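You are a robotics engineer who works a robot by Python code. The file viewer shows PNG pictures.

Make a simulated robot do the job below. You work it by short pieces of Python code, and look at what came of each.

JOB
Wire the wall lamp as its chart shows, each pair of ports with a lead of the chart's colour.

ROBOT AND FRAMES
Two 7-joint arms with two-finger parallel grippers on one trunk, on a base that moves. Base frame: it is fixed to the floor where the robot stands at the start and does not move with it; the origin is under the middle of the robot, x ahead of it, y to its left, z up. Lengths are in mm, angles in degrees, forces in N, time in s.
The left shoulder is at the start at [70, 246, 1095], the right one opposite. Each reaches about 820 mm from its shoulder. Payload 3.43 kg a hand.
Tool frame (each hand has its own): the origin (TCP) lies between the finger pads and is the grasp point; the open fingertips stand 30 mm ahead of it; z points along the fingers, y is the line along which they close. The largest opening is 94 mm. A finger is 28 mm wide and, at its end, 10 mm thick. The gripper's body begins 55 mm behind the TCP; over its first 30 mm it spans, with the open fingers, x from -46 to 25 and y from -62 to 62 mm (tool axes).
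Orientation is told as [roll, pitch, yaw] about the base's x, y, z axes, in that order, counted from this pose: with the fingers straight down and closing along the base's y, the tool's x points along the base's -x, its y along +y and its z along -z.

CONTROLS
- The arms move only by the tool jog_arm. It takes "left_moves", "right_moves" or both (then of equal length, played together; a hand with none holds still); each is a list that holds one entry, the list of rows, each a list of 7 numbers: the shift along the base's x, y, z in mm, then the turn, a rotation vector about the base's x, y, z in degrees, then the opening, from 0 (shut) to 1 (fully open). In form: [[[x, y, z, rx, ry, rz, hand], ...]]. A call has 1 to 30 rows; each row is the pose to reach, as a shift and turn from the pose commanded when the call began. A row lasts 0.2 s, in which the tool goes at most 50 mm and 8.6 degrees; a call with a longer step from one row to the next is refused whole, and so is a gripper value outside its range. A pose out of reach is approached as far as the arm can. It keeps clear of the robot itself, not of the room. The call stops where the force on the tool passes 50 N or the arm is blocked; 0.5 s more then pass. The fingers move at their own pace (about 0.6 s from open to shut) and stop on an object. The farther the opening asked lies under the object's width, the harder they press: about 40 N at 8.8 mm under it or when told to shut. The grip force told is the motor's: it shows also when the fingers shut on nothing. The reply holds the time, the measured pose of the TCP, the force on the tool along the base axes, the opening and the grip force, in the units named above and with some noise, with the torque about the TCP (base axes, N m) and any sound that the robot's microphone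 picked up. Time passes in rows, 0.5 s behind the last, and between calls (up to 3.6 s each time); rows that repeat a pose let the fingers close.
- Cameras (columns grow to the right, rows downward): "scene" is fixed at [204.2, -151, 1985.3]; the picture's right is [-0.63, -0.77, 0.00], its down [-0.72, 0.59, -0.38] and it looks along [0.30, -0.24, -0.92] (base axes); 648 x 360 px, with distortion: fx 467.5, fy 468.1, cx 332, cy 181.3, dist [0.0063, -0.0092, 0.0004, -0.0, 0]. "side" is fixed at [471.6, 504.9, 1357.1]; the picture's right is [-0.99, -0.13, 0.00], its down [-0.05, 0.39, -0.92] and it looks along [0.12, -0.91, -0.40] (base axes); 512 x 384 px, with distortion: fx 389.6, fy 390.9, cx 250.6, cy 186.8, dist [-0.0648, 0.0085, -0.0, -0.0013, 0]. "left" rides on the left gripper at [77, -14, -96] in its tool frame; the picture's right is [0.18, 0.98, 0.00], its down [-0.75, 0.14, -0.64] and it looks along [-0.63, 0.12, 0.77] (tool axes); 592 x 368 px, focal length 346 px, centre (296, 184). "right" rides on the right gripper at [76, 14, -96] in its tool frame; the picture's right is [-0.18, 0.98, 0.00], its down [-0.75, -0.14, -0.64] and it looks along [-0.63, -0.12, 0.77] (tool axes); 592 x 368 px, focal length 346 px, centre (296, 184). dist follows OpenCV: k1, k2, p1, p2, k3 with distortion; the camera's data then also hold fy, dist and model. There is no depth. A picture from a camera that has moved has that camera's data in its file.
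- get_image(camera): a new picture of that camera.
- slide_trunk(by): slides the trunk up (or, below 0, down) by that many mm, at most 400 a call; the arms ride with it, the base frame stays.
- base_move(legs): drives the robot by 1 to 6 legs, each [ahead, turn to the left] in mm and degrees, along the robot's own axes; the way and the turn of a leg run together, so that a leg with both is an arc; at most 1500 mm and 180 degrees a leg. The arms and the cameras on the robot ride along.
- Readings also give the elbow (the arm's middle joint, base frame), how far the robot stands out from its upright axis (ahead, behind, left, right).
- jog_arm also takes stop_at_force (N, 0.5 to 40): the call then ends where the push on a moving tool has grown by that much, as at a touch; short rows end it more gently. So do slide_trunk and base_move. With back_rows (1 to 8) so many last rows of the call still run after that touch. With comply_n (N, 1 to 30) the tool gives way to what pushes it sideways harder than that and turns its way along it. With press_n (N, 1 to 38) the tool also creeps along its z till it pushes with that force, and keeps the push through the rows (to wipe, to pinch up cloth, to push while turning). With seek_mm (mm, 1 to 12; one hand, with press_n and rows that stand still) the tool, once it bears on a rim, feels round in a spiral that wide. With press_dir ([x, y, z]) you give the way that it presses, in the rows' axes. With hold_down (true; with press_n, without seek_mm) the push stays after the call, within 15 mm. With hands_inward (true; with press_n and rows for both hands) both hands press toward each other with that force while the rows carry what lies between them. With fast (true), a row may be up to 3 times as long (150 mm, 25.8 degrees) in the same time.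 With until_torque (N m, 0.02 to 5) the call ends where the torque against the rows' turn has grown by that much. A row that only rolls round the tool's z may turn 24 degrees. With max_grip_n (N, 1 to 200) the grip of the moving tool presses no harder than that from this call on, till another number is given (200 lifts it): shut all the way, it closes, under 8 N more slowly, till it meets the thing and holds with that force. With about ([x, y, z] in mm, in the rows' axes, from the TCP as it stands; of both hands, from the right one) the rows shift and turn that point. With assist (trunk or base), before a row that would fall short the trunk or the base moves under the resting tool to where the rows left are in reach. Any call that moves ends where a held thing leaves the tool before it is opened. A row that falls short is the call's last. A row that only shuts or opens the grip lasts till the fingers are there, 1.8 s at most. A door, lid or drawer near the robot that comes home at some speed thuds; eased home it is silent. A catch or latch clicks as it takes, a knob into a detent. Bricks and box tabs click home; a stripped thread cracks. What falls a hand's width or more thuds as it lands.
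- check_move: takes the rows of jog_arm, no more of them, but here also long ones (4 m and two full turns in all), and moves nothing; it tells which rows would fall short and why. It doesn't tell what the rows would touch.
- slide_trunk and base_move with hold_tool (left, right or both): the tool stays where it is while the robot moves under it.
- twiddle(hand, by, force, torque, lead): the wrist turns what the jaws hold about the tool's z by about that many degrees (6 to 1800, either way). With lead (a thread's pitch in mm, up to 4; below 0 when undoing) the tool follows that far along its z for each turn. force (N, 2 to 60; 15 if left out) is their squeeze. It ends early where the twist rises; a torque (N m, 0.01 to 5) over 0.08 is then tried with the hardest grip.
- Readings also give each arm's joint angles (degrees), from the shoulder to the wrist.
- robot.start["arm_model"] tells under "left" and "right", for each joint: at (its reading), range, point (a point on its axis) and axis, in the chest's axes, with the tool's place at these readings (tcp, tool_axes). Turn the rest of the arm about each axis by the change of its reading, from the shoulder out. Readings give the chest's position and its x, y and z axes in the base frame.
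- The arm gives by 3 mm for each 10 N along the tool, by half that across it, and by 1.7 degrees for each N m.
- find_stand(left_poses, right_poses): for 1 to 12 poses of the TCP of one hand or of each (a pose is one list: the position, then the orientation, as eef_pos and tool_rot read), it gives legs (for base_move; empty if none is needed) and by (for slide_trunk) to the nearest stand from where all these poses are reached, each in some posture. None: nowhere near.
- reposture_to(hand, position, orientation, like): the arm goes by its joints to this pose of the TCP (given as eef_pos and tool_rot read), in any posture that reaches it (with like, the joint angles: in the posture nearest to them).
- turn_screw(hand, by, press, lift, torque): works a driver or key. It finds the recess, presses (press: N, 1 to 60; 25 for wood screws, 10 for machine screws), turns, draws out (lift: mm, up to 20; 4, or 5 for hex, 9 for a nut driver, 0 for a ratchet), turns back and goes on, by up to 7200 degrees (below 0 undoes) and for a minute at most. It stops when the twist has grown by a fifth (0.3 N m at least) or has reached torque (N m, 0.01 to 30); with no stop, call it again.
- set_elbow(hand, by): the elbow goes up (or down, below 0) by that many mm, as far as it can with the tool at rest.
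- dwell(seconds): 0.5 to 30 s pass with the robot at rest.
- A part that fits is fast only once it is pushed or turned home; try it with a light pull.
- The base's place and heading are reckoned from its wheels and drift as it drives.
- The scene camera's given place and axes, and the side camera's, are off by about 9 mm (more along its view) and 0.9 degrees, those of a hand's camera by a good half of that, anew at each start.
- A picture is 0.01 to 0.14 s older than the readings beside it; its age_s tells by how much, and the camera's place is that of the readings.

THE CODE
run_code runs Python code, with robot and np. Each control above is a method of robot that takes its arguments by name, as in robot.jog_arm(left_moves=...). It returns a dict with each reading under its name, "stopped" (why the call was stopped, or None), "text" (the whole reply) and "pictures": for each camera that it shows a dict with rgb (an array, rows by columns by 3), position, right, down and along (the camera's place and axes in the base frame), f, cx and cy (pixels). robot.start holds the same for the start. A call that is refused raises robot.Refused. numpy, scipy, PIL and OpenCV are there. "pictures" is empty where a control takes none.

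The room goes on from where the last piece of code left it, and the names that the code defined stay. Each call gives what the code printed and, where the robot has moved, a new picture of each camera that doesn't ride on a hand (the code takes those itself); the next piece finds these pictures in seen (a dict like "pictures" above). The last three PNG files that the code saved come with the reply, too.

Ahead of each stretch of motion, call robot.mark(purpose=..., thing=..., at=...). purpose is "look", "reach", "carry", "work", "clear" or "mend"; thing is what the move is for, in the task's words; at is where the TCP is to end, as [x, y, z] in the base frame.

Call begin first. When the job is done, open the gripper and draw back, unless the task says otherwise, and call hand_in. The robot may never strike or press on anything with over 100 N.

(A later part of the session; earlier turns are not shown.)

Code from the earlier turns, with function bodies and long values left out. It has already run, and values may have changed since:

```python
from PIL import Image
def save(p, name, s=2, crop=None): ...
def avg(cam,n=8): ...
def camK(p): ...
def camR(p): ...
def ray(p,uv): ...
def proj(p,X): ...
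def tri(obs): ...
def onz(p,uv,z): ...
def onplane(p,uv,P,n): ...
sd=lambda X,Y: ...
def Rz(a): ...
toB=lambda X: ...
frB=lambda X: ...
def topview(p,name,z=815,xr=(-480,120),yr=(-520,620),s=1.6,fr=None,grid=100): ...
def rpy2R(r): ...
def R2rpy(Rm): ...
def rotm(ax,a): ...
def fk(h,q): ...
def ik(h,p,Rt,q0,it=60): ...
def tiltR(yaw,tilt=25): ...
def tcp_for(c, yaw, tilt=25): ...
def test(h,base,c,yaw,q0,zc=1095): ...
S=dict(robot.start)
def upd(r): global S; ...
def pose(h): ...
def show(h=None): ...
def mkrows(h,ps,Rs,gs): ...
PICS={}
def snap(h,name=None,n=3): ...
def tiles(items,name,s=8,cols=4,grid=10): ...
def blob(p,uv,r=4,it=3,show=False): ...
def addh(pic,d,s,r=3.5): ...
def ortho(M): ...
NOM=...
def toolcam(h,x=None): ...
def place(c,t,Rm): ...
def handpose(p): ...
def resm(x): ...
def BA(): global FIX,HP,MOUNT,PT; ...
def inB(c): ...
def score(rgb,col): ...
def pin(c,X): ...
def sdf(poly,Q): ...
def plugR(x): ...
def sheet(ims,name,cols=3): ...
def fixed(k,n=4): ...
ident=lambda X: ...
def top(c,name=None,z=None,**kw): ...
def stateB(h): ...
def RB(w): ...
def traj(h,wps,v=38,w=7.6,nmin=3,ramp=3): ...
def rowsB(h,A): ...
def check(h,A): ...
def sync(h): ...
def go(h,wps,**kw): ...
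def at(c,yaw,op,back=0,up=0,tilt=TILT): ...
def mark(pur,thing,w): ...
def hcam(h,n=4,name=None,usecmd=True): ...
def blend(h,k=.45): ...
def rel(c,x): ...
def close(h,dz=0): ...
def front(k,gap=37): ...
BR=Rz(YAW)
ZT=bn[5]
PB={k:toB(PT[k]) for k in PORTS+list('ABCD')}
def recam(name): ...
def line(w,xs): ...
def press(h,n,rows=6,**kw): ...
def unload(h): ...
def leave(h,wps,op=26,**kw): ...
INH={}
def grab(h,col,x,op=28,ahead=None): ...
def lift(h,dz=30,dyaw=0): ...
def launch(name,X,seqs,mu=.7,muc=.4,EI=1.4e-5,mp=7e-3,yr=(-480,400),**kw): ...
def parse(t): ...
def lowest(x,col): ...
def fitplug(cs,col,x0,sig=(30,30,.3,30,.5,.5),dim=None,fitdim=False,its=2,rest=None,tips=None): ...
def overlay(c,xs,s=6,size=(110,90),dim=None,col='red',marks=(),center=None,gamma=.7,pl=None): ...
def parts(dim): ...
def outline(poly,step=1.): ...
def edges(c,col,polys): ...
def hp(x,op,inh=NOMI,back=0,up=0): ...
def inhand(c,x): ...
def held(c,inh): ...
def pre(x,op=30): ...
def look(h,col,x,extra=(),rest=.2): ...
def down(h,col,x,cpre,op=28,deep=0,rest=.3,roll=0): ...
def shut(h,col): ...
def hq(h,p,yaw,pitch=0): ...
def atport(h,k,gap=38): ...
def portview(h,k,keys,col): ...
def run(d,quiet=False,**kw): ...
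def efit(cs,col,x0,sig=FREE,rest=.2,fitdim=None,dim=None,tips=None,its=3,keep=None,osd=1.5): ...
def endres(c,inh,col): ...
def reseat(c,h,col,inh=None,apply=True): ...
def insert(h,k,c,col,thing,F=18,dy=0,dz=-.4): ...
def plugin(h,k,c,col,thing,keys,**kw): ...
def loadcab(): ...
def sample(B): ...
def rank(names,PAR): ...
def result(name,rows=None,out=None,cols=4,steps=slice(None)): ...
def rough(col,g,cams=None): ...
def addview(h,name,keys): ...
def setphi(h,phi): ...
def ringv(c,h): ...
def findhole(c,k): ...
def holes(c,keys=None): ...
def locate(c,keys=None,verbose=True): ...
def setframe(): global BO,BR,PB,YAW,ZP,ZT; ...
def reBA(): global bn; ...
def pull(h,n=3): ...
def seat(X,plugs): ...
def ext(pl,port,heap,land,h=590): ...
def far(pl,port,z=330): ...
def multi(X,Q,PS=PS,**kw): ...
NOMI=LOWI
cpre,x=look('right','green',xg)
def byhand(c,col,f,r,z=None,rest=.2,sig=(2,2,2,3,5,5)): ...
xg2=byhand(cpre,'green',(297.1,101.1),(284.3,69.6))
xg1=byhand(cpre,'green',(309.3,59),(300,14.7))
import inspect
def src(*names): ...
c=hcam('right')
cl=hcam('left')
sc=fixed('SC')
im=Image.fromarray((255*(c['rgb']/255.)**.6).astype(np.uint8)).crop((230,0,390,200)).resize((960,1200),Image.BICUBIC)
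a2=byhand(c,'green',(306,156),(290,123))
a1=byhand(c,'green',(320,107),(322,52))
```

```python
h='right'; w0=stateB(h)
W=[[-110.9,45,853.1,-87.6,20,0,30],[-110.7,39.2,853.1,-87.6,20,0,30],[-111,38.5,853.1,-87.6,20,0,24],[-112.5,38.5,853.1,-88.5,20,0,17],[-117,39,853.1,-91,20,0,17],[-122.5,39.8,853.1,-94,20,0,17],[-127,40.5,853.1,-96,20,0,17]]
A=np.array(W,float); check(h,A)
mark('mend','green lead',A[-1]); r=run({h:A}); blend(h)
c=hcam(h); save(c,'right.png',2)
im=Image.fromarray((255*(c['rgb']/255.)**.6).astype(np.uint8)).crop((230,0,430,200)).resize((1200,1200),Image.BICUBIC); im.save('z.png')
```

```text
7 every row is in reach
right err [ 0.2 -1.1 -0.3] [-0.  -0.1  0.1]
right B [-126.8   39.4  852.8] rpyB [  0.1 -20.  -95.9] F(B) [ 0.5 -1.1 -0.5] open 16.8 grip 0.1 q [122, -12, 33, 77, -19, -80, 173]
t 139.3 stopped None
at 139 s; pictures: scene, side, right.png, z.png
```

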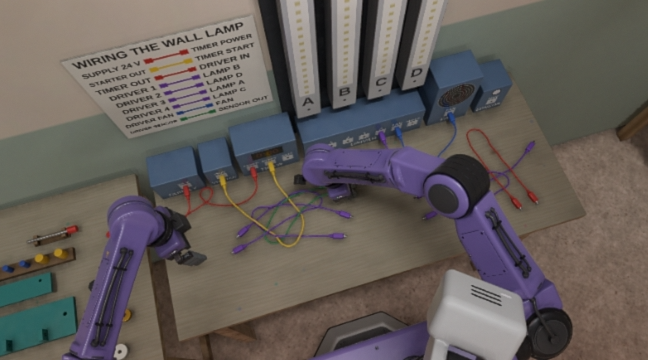

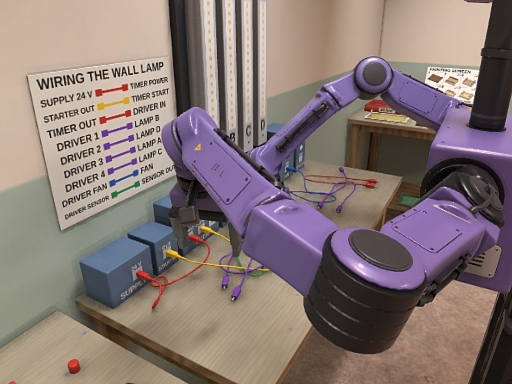

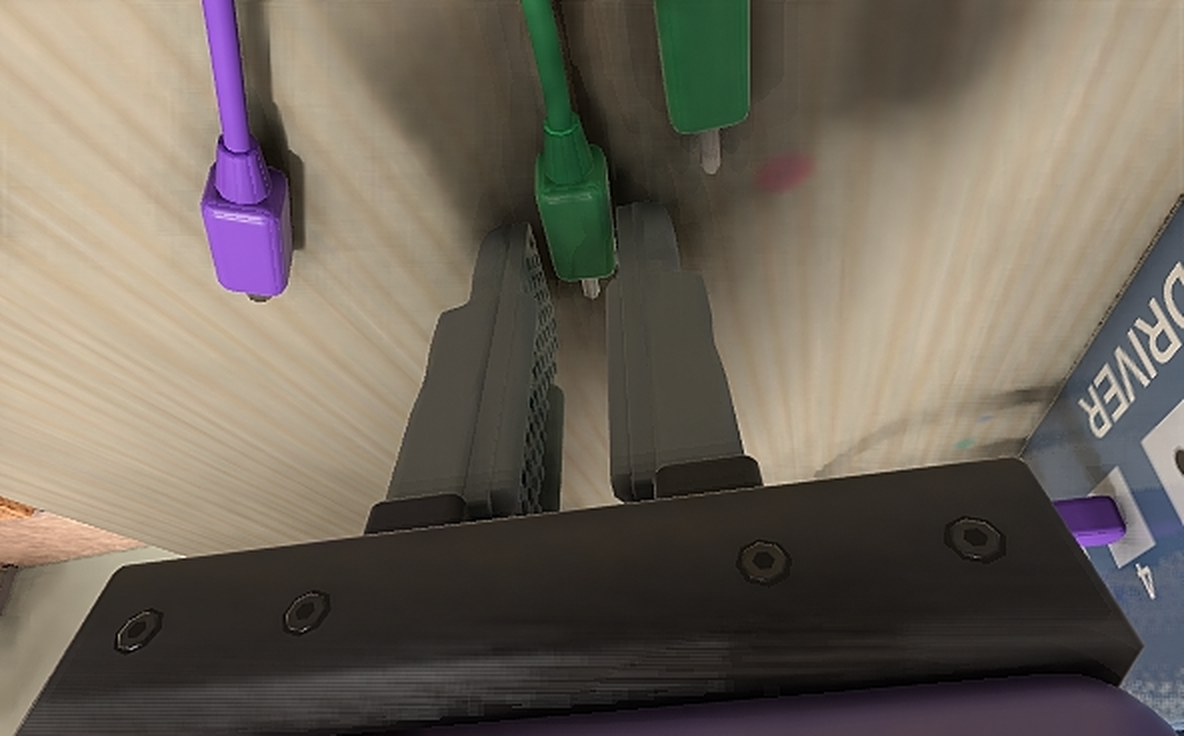

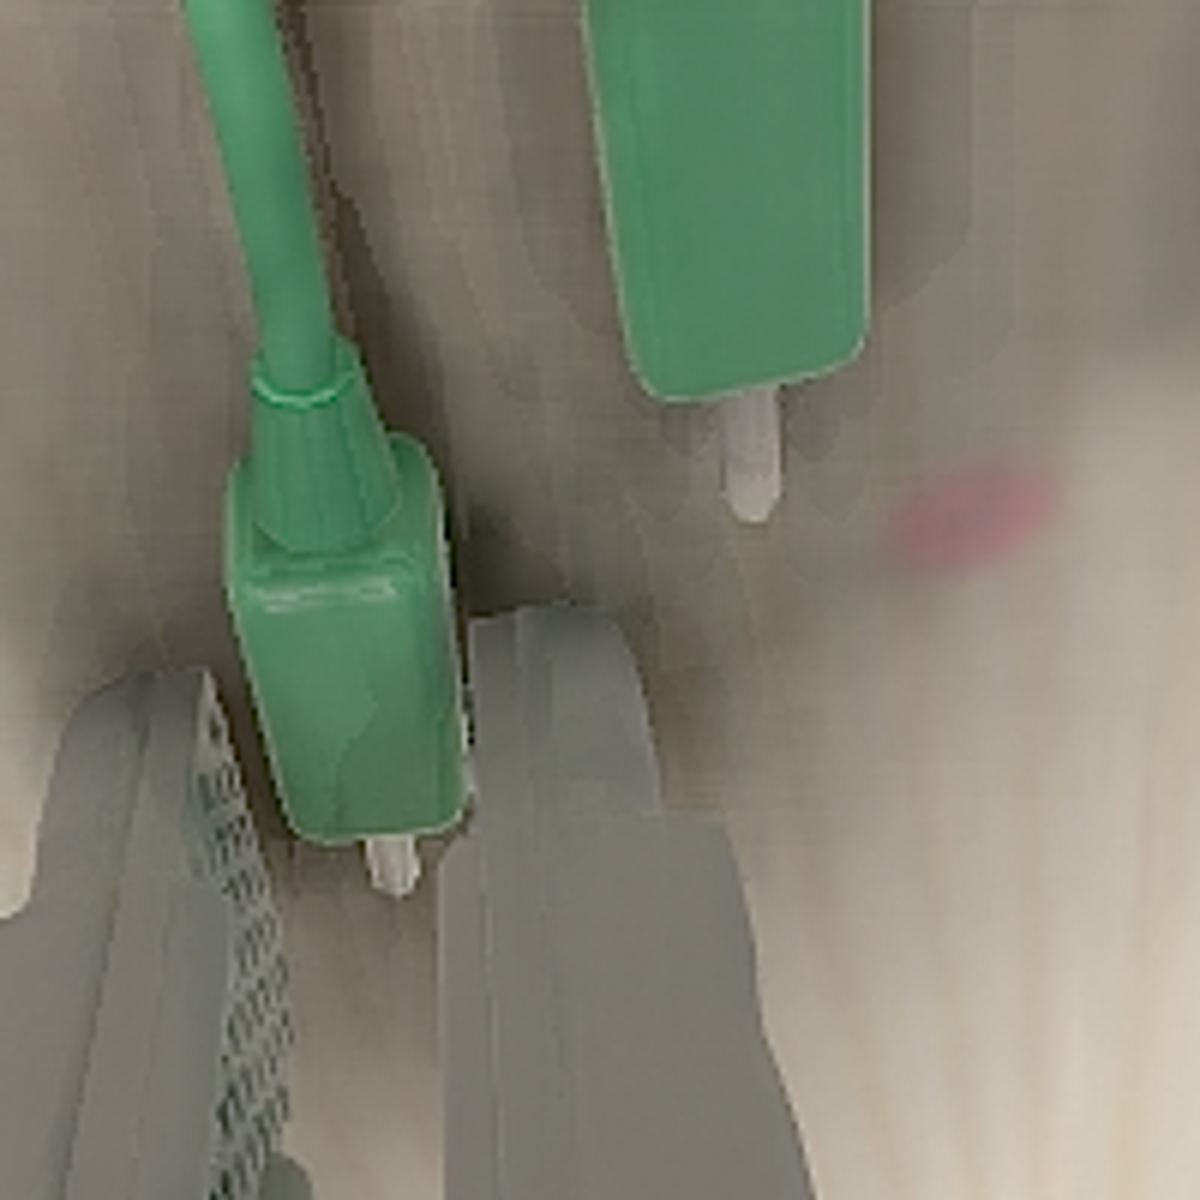

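```python
x=byhand(c,'green',(293,139),(285,100))
x,e=efit([c,cpre],'green',x,sig=(30,30,10,30,10,8),rest=.2,its=1) if False else (x,0)
print(inhand(c,x), hp(x,17,NOMI), stateB(h))
sheet([overlay(c,[x],col='green',size=(130,130),s=7)],'t.png'); cs1=c
```

```text
hand [-124.39   47.4   824.75  -99.25    0.      0.  ] len 22.6 fit [-124.11   47.18  825.57 -100.71   -3.23    4.83] 0.37 [0.08 0.26 0.25 0.17 0.76 1.03]
(array([16.86, 22.79, 23.27]), np.float64(1.8998264854350428), np.float64(-4.750573072181881)) [-121.95   58.57  853.63 -100.71   16.77    0.     17.  ] [-126.92   40.01  852.97  -95.96   20.      0.04   17.  ]
at 139 s; pictures: t.png
```

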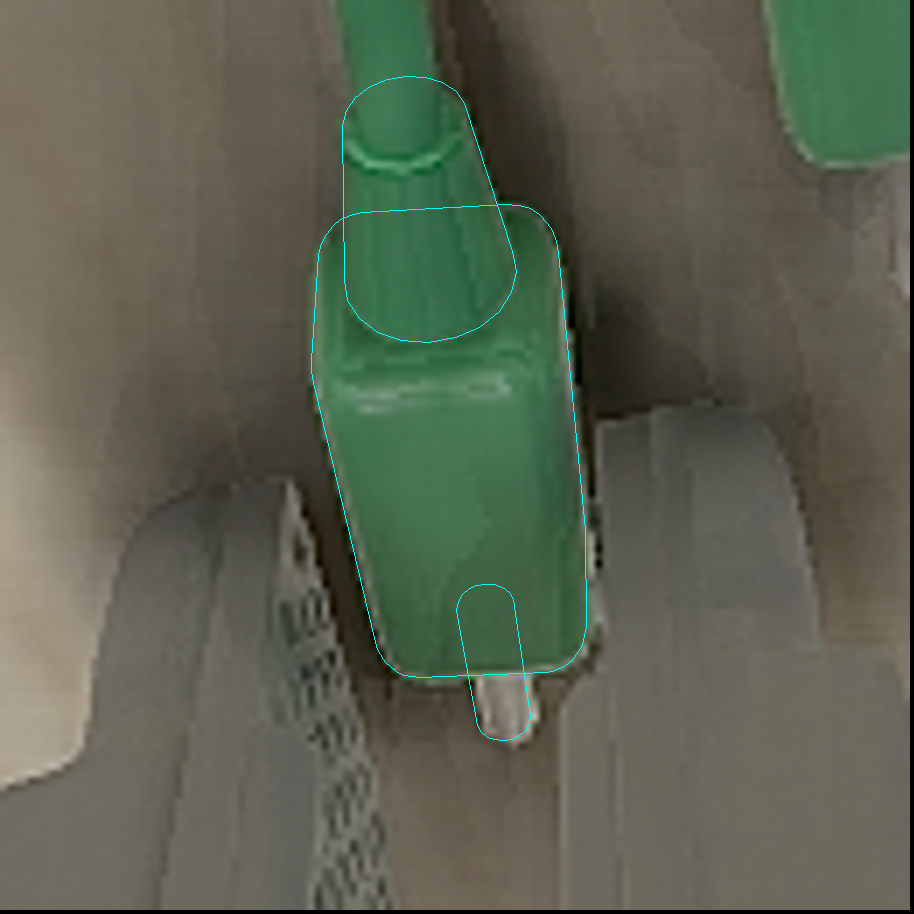

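```python
xx=np.array([-124.1,47.3,825.1,-99.5,-1.2,0]); g=hp(xx,17,NOMI); g[0]-=2.2; g[1]+=.4; g[2]=max(g[2],853.0); print(g)
mark('reach','green lead',g); r=go(h,[g],v=8); blend(h)
c=hcam(h); x=xx.copy(); x[0]-=.3
x2,e=efit([c,cs1],'green',x,sig=(30,30,10,30,10,8),rest=.3); print(x2,e,efit.sd,efit.offs,inhand(c,x2))
sheet([overlay(c,[x2],col='green',size=(130,130),s=7)],'t.png')
```

```text
[-124.22   60.1   853.    -99.5    18.8     0.     17.  ]
right err [-0.9 -0.9  2.3] [ 0.2  0.2 -0. ]
right B [-125.1   59.2  855.3] rpyB [ -0.3 -18.6 -99.4] F(B) [0.6 0.5 0.7] open 16.8 grip 0.0 q [122, -17, 31, 72, -11, -80, 173]
t 141.0 stopped None
[-125.16   47.72  825.66 -101.01   -3.19    5.88] 0.465092206457087 [0.28 0.6  0.36 0.19 0.95 1.08] [[ 0.    0.  ]
 [ 3.07 -0.02]] (array([-1.91, 31.53, 21.88]), np.float64(2.115304622097966), np.float64(-1.4691814738345854))
at 141 s; pictures: scene, side, t.png
```

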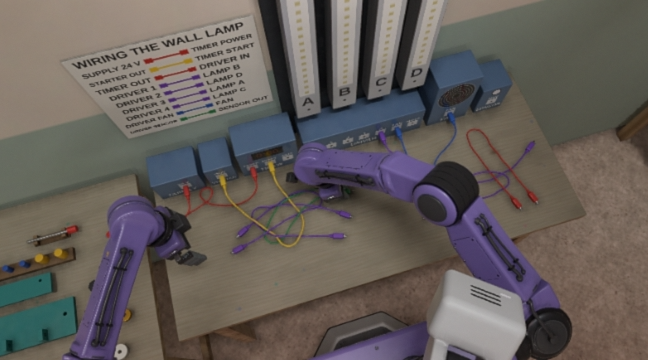

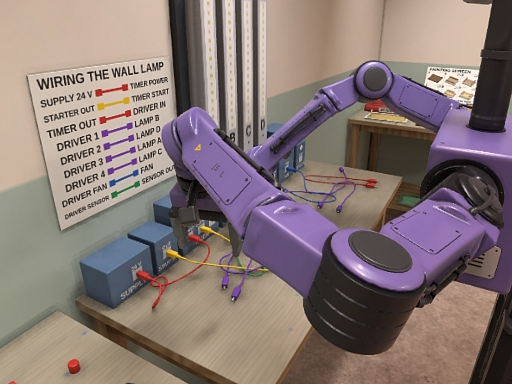

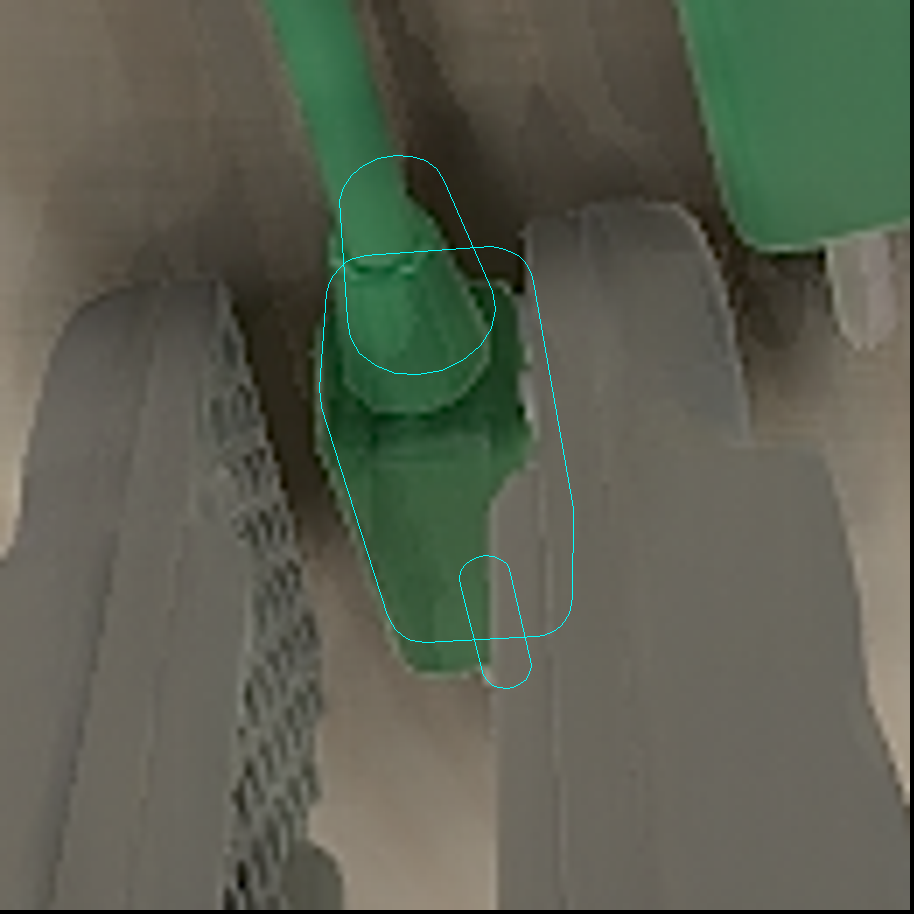

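```python
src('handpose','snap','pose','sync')
c=hcam(h); print(c['tcp'],R2rpy(c['R']),stateB(h), toB(S['right_eef_pos']))
best=[]
for dy in (0,-1.5,-3):
    x=np.array([-124.9,47.3+dy,825.3,-100.5,-2,3]); 
    x2,e=efit([c],'green',x,sig=(30,30,10,30,2,4),rest=.3); print(dy,x2,e,efit.sd,inhand(c,x2),[len(a) for a in efit.E[0]]); best.append(x2)
sheet([overlay(c,[a],col='green',size=(100,110),s=6) for a in best],'t.png')
```

```text
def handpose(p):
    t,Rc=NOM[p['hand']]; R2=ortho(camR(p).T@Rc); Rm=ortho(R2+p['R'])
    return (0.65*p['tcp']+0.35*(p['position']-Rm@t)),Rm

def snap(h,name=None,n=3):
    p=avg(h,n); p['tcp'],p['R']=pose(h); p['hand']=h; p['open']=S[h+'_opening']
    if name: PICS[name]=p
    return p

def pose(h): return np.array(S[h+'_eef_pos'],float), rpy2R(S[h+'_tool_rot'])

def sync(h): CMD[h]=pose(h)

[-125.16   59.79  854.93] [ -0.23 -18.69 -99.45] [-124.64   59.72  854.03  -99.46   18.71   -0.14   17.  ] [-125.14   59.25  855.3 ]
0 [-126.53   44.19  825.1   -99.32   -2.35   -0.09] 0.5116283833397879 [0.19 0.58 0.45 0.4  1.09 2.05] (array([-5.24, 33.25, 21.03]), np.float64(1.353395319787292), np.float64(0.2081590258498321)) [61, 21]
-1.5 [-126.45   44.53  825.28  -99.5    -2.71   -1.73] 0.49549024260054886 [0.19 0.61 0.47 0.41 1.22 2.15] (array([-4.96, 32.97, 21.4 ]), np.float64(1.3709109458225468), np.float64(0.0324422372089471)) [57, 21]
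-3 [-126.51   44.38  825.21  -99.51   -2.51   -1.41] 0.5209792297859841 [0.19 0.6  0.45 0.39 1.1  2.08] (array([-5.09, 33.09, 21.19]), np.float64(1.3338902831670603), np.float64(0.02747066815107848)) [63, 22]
at 141 s; pictures: t.png
```

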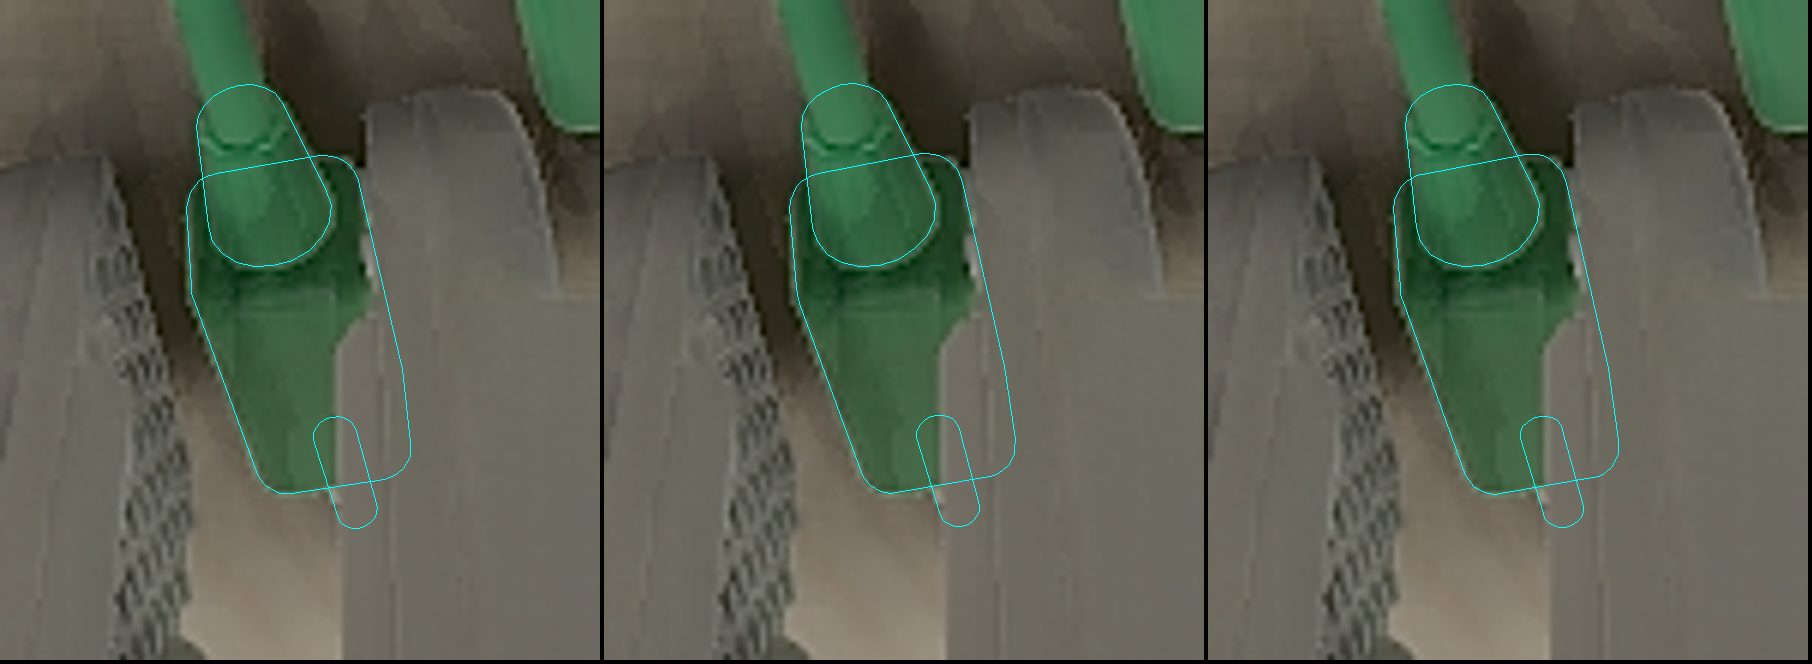

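```python
r=robot.get_image(camera='right'); print(r.keys()); print(r['text'][:600])
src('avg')
for i in range(3):
    p=avg('right',2); t,Rc=NOM['right']; R2=ortho(camR(p).T@Rc); print(toB(p['position']-R2@t), R2rpy(BR.T@R2))
print([ (k,toB(PICS[k]['position']-ortho(camR(PICS[k]).T@NOM[PICS[k]['hand']][1])@NOM[PICS[k]['hand']][0])-toB(PICS[k]['tcp'])) for k in list(PICS)[-6:]])
```

```text
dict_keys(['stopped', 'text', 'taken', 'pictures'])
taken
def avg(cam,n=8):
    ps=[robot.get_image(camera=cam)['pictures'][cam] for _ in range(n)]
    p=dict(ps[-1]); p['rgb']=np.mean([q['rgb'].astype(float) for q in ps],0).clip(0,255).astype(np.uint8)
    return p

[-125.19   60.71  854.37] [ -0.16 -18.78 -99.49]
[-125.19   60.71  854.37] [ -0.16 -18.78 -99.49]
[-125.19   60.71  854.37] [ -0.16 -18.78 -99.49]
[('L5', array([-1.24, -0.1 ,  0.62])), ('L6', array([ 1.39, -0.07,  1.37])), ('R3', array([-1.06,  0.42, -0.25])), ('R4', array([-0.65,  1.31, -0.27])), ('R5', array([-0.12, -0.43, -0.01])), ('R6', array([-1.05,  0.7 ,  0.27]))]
at 141 s; pictures: none, as the robot has not moved
```

```python
cs2=c; x=best[2]
w=stateB(h); w[0]+=.3; w[1]-=1.6; w[2]-=1.7
mark('reach','green lead',w); r=run({h:np.array([w,w])}); blend(h)
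c=hcam(h); x2,e=efit([c,cs2],'green',x,sig=(30,30,10,30,2,4),rest=.3); print(c['tcp'],x2,e,efit.sd,efit.offs,inhand(c,x2))
INH[h]=inhand(c,x2)[0]; down.im=overlay(c,[x2],col='green',size=(130,120),s=5)
if abs(INH[h][0]+3)<1.6 and abs(INH[h][1]-30.2)<1.6: print(shut(h,'green'))
else: sheet([down.im],'g.png')
```

```text
right err [-0.2  0.6  0.2] [-0.1 -0.   0.2]
right B [-124.5   58.8  852.5] rpyB [ -0.1 -18.8 -99.3] F(B) [-0.6 -1.  -0.1] open 16.8 grip 0.0 q [122, -17, 30, 72, -11, -80, 173]
t 141.9 stopped None
[-124.25   58.82  852.55] [-124.7    46.81  825.65  -99.59   -4.12   -4.76] 0.5591295080517146 [0.17 0.54 0.4  0.29 0.85 1.67] [[ 0.    0.  ]
 [-2.31  3.33]] (array([-2.6 , 29.3 , 22.94]), np.float64(1.5495602335096088), np.float64(-0.19475473439554636))
opening 11.8 40.0
True
at 143 s; pictures: scene, side, g.png
```

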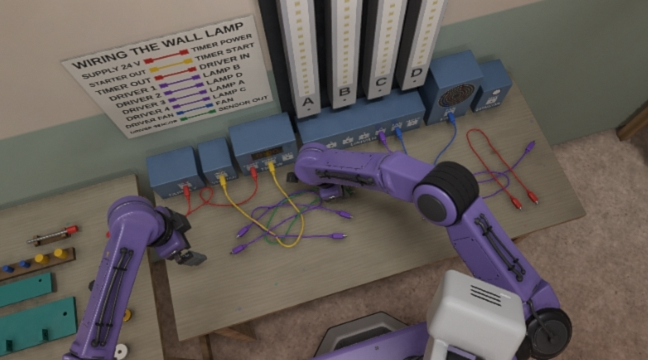

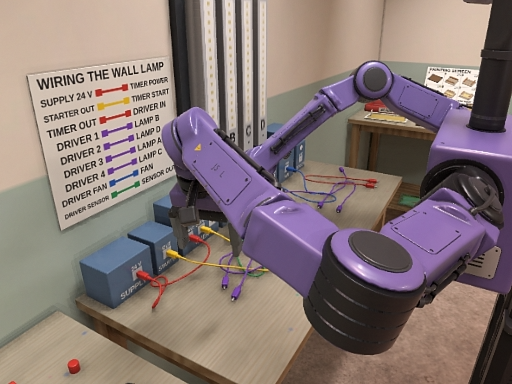

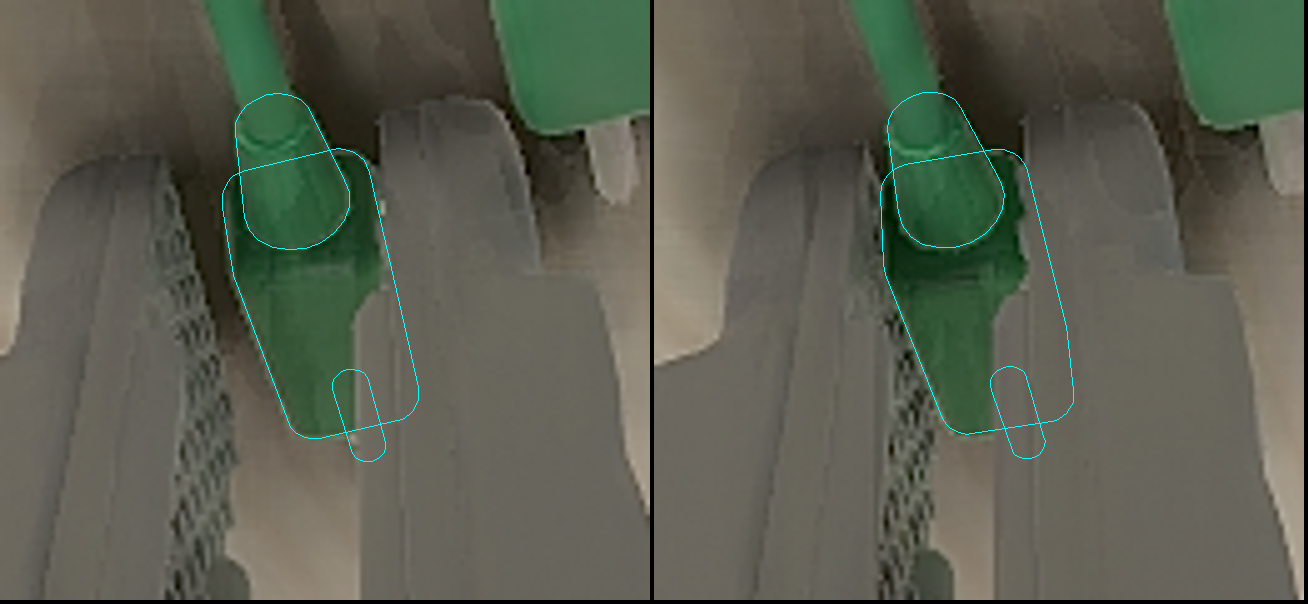

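```python
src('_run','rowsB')
V=lambda h,X,Y,H,yaw,p: hq(h,[X,Y,ZT+H],yaw,p)
W1=[lift(h,25),V(h,-140,20,180,-98,22),V(h,-170,-100,420,-90,38),V(h,-200,-220,660,-80,45)]
W2=[V(h,-270,-80,540,-55,35),V(h,-270,-100,450,-45,28),V(h,-190,-300,240,-30,12),atport(h,'sensor')]
print(np.array(W1+W2).round(0))
check(h,traj(h,W1)); check(h,traj(h,W1+W2))
```

```text
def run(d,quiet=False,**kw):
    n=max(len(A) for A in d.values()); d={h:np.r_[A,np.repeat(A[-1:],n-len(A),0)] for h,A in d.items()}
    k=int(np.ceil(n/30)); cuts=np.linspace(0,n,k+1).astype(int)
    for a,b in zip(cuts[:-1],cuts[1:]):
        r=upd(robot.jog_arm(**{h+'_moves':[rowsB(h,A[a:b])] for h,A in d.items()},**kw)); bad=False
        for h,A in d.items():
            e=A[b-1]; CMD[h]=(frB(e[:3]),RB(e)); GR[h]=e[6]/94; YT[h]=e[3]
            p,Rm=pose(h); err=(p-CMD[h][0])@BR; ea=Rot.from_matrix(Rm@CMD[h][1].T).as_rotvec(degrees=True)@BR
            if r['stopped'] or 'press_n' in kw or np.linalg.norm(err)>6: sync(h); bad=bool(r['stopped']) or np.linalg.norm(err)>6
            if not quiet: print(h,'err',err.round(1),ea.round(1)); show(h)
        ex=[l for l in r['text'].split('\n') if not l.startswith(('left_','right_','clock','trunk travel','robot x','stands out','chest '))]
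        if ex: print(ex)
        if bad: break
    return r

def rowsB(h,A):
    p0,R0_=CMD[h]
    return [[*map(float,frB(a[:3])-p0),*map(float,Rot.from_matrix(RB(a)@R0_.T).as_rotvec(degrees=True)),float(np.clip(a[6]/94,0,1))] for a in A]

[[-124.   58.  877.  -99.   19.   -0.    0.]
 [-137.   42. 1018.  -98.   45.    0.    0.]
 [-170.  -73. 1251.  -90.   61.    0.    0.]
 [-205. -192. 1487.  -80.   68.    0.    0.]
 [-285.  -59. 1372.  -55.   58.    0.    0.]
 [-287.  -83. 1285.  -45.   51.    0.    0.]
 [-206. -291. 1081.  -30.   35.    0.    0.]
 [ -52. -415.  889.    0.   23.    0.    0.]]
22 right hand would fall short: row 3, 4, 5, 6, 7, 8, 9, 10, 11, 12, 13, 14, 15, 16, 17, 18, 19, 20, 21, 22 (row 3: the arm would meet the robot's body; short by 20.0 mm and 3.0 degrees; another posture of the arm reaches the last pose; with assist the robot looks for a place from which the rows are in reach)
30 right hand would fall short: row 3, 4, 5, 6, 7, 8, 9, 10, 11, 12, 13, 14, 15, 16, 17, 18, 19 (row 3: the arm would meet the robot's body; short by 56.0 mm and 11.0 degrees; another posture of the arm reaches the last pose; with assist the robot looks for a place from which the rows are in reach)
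at 143 s; pictures: scene, side
```

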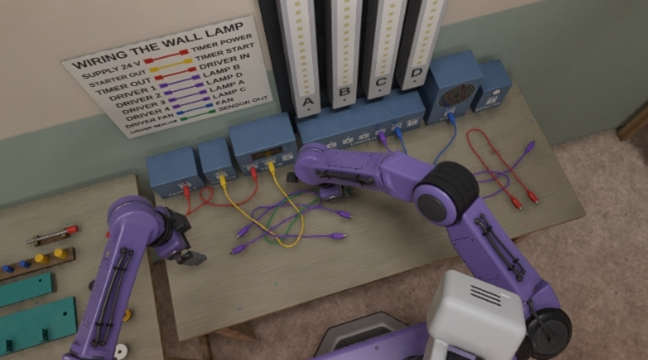

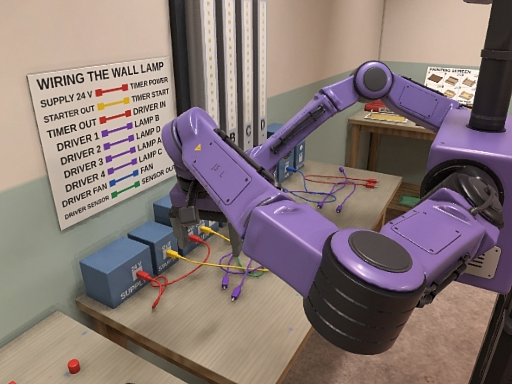

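```python
for ys,ps in [((-85,-60,-45),(0,10,20)),((-80,-55,-40),(5,25,35)),((-90,-75,-60),(-3,0,10)),((-75,-45,-30),(8,30,40))]:
    W1=[lift(h,25),V(h,-140,20,180,ys[0],ps[0]),V(h,-170,-100,420,ys[1],ps[1]),V(h,-200,-220,660,ys[2],ps[2])]
    W2=[V(h,-270,-80,540,-25,ps[2]),V(h,-270,-100,450,-20,20),V(h,-190,-300,240,-15,10),atport(h,'sensor')]
    print(ys,ps); check(h,traj(h,W1)); check(h,traj(h,W1+W2))
```

```text
(-85, -60, -45) (0, 10, 20)
22 every row is in reach
30 every row is in reach
(-80, -55, -40) (5, 25, 35)
21 every row is in reach
30 every row is in reach
(-90, -75, -60) (-3, 0, 10)
22 right hand would fall short: row 20, 21, 22 (row 20: joint 6 at its end (1 is at the shoulder); short by 11.0 mm and 1.0 degrees; the last pose is in reach with the trunk moved by 100.0 mm; with assist the robot looks for a place from which the rows are in reach)
30 right hand would fall short: row 13, 14, 15, 16, 17, 18, 19, 20, 21, 22, 23, 24, 25, 26, 27, 28, 29, 30 (row 13: joint 6 at its end (1 is at the shoulder); short by 23.0 mm and 1.0 degrees; another posture of the arm reaches the last pose; with assist the robot looks for a place from which the rows are in reach)
(-75, -45, -30) (8, 30, 40)
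22 every row is in reach
30 right hand would fall short: row 18 (row 18: the arm would meet the robot's body; short by 33.0 mm and 3.0 degrees; another posture of the arm reaches the last pose; with assist the robot looks for a place from which the rows are in reach)
at 143 s; pictures: scene, side
```

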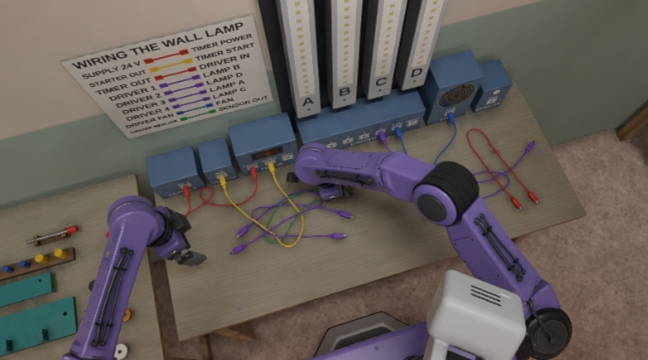

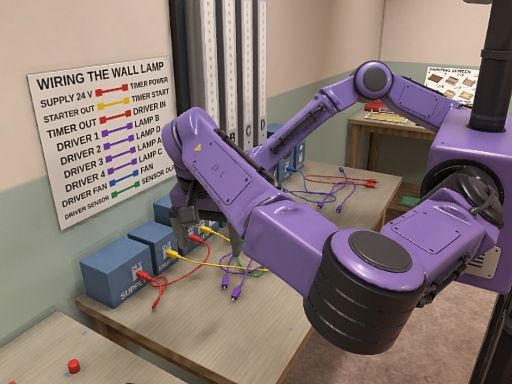

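```python
W1=[lift(h,25),V(h,-140,20,180,-80,5),V(h,-170,-100,420,-55,25),V(h,-200,-220,660,-40,35)]
mark('carry','green lead',atport(h,'sensor'))
r=go(h,[W1[0],W1[1],V(h,-150,-20,260,-71,12)],v=28); blend(h)
cl=hcam('left'); save(cl,'left.png',2); sd=fixed('SD'); save(sd,'side.png',3)
```

```text
right err [ 0.2 -1.6 -2.3] [ 0.3  0.2 -0.4]
right B [-156.    -3.7 1098.9] rpyB [ -0.1 -34.6 -71.3] F(B) [-0.5  1.  -0.4] open 11.7 grip 39.8 q [155, -5, 41, 89, -11, -105, 156]
t 145.9 stopped None
at 146 s; pictures: scene, side, left.png, side.png
```

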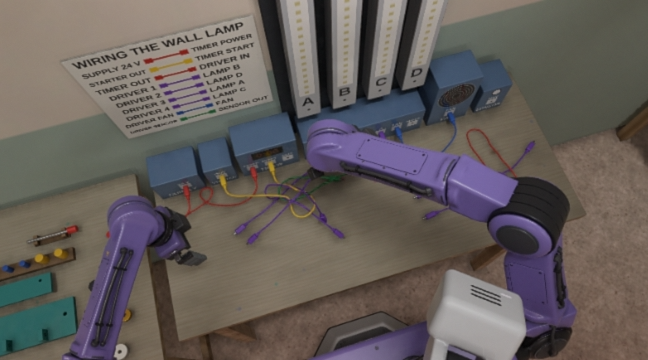

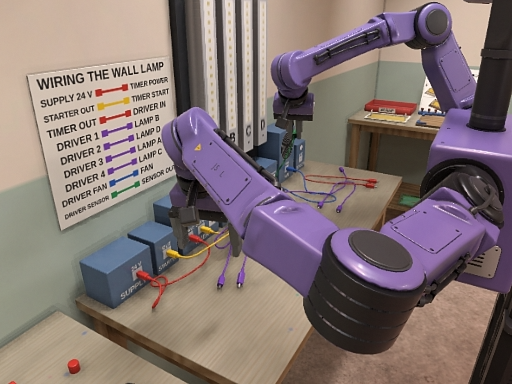

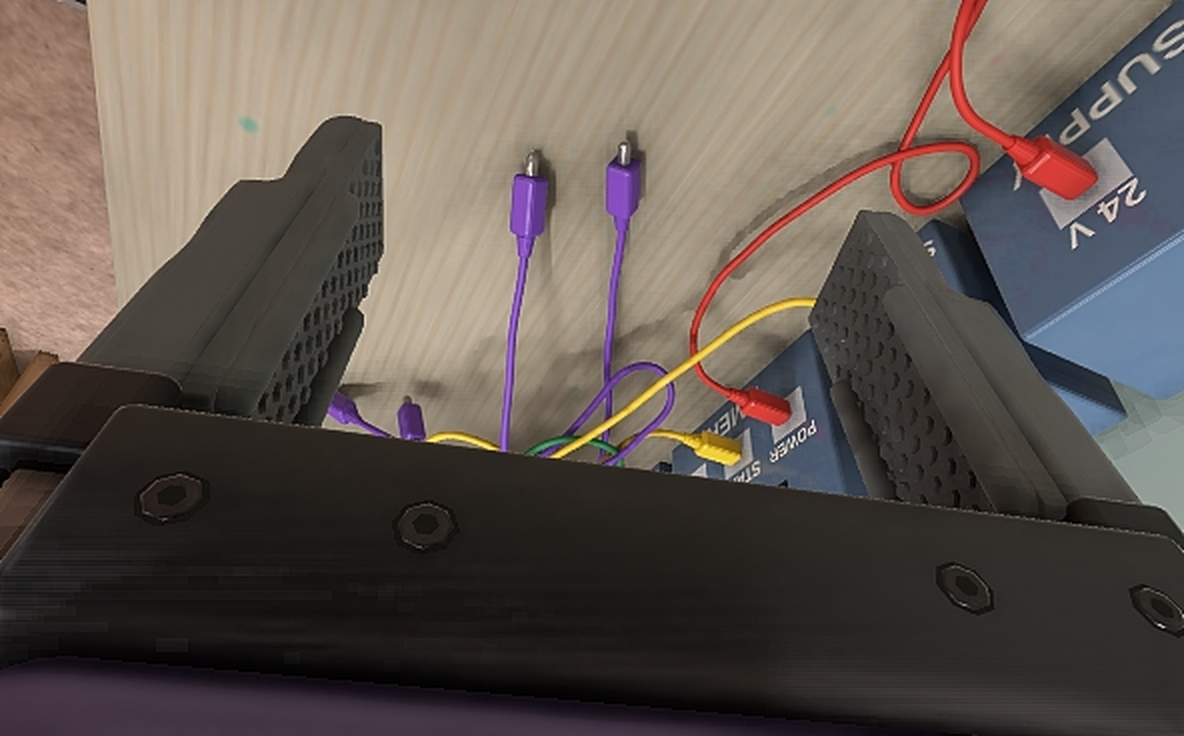

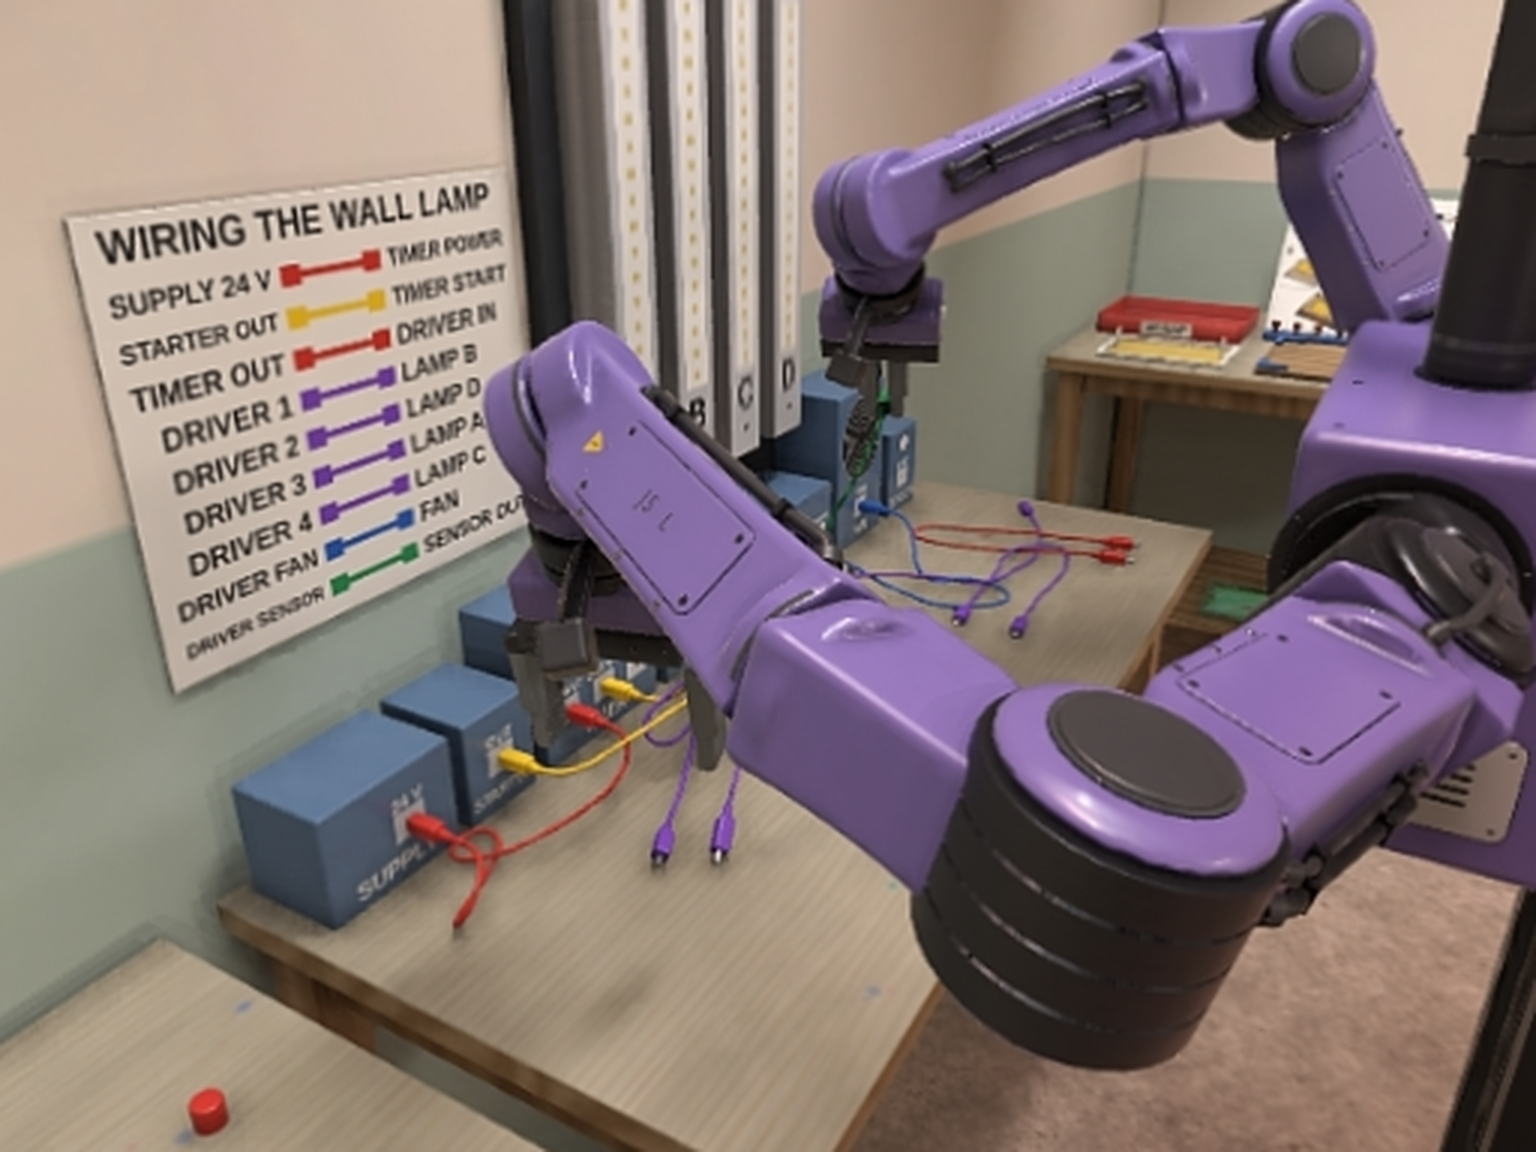

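```python
def zoom(c,box,s,name,g=.75):
    Image.fromarray((255*(c['rgb']/255.)**g).astype(np.uint8)).crop(box).resize(((box[2]-box[0])*s,(box[3]-box[1])*s),Image.BICUBIC).save(name)
sc=fixed('SC',10); zoom(sc,(210,140,380,260),9,'z.png')
c=hcam('right'); save(c,'right.png',2)
```

```text
at 146 s; pictures: z.png, right.png
```

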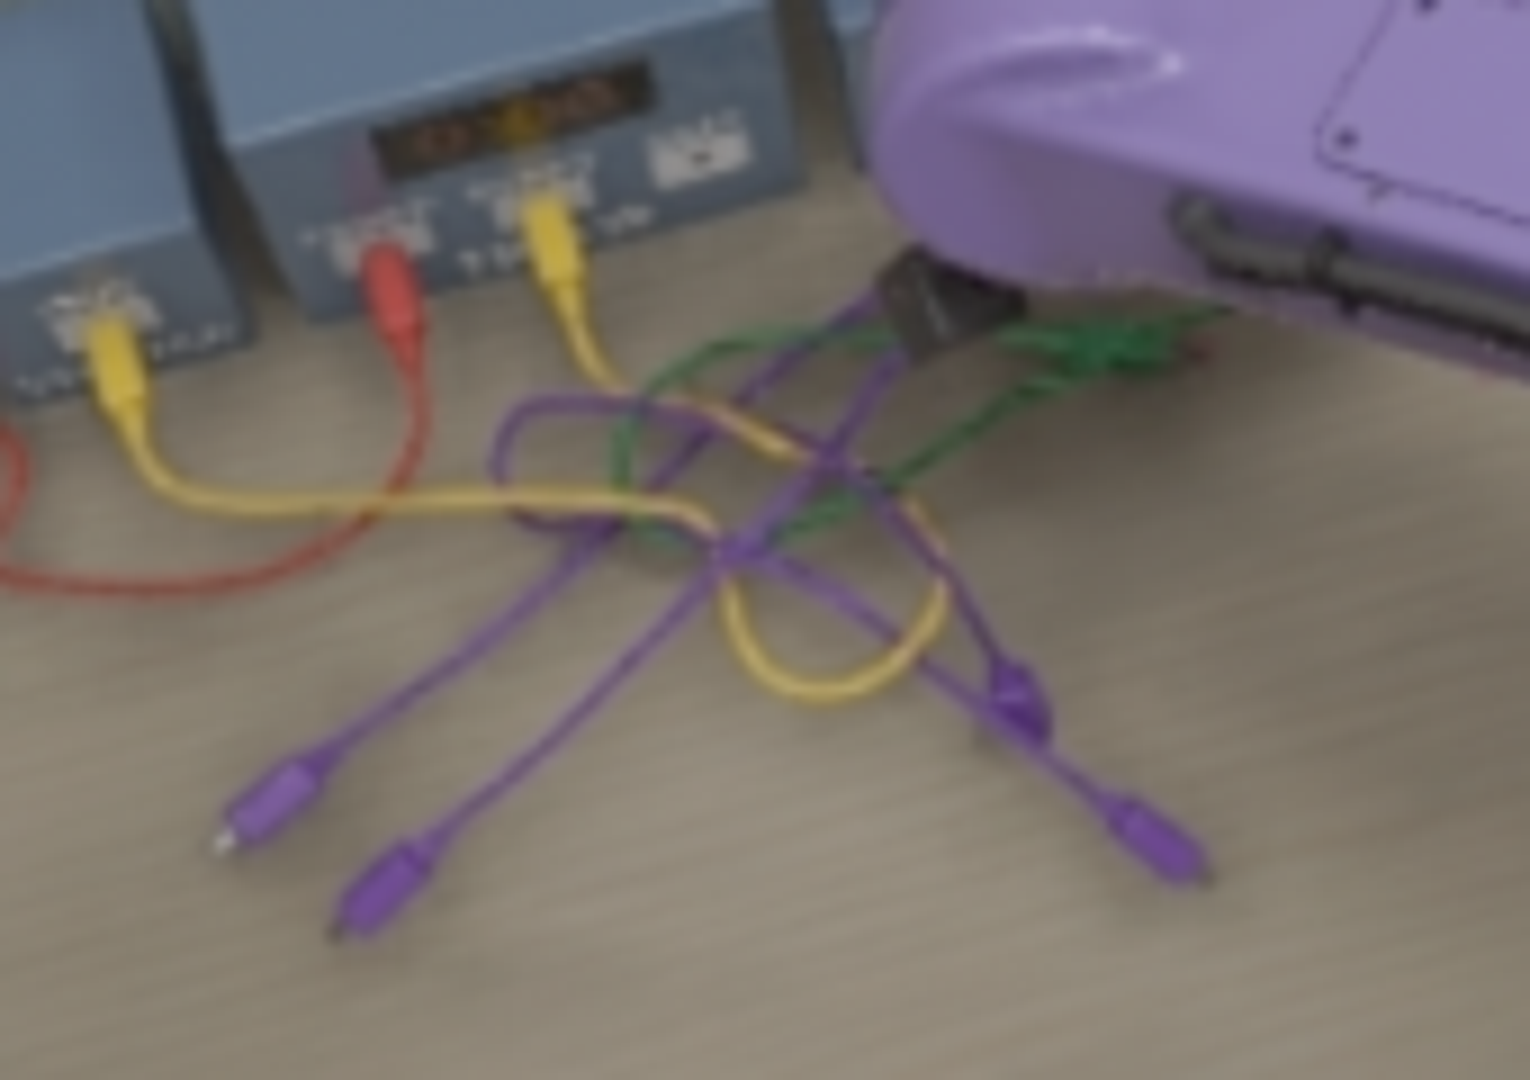

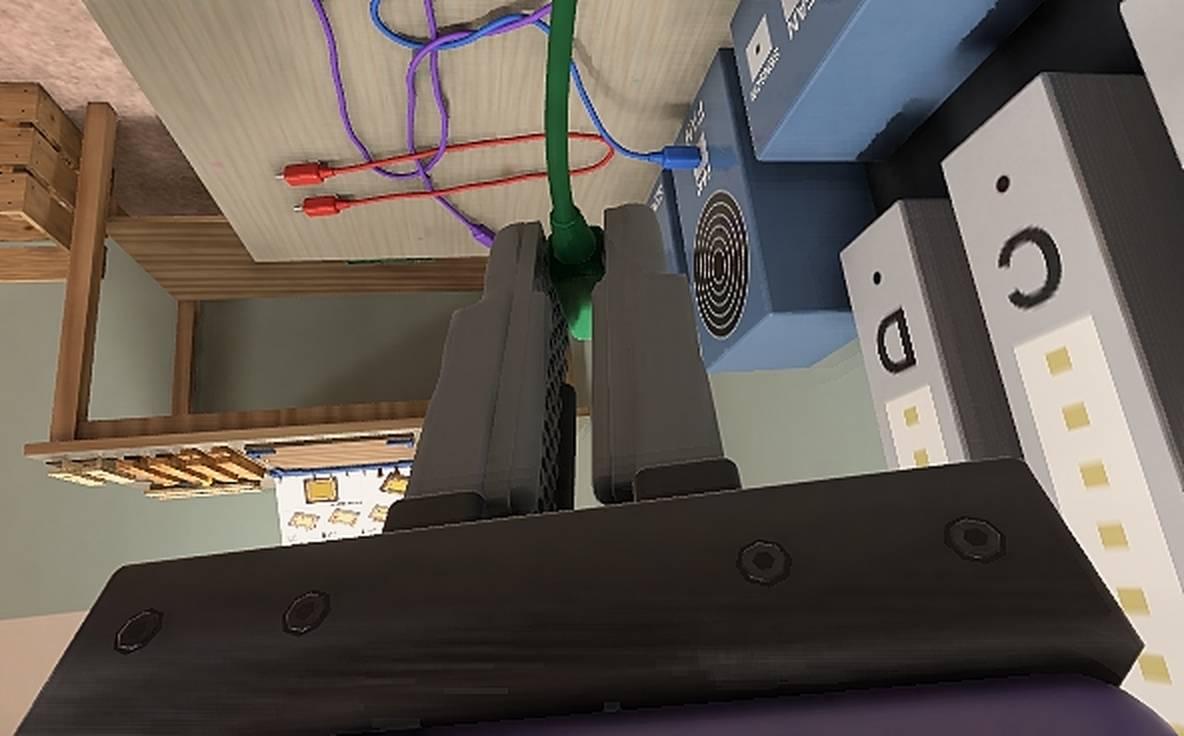

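```python
print(list(PB)); addview(h,'R7',['C','D','dsens'] if 'C' in PB else None)
mark('carry','green lead',atport(h,'sensor'))
r=go(h,[V(h,-170,-100,420,-55,25)],v=12,ramp=1,stop_at_force=4); blend(h)
sc=fixed('SC',8); zoom(sc,(210,120,400,260),8,'z.png'); sd=fixed('SD'); zoom(sd,(140,40,380,320),5,'side.png')
```

```text
['supply', 'starter', 'tpower', 'tstart', 'tout', 'din', 'd1', 'd2', 'd3', 'd4', 'dfan', 'dsens', 'fan', 'sensor', 'A', 'B', 'C', 'D']
  C [501.5  92.1] [-0.   -4.03 -0.66]
  D [438.5 139.1] [ 0.   -3.78 -0.35]
  dsens [379.   24.6] [ 0.   -4.44 -1.06]
right err [-1.7  1.4 -0.6] [ 0.  -0.3  0.1]
right B [-185.2  -79.3 1255.8] rpyB [  0.4 -48.1 -55.2] F(B) [-0.3  1.5 -0.8] open 11.7 grip 39.8 q [168, 14, 50, 97, -22, -122, 145]
t 154.1 stopped None
at 154 s; pictures: scene, side, z.png, side.png
```

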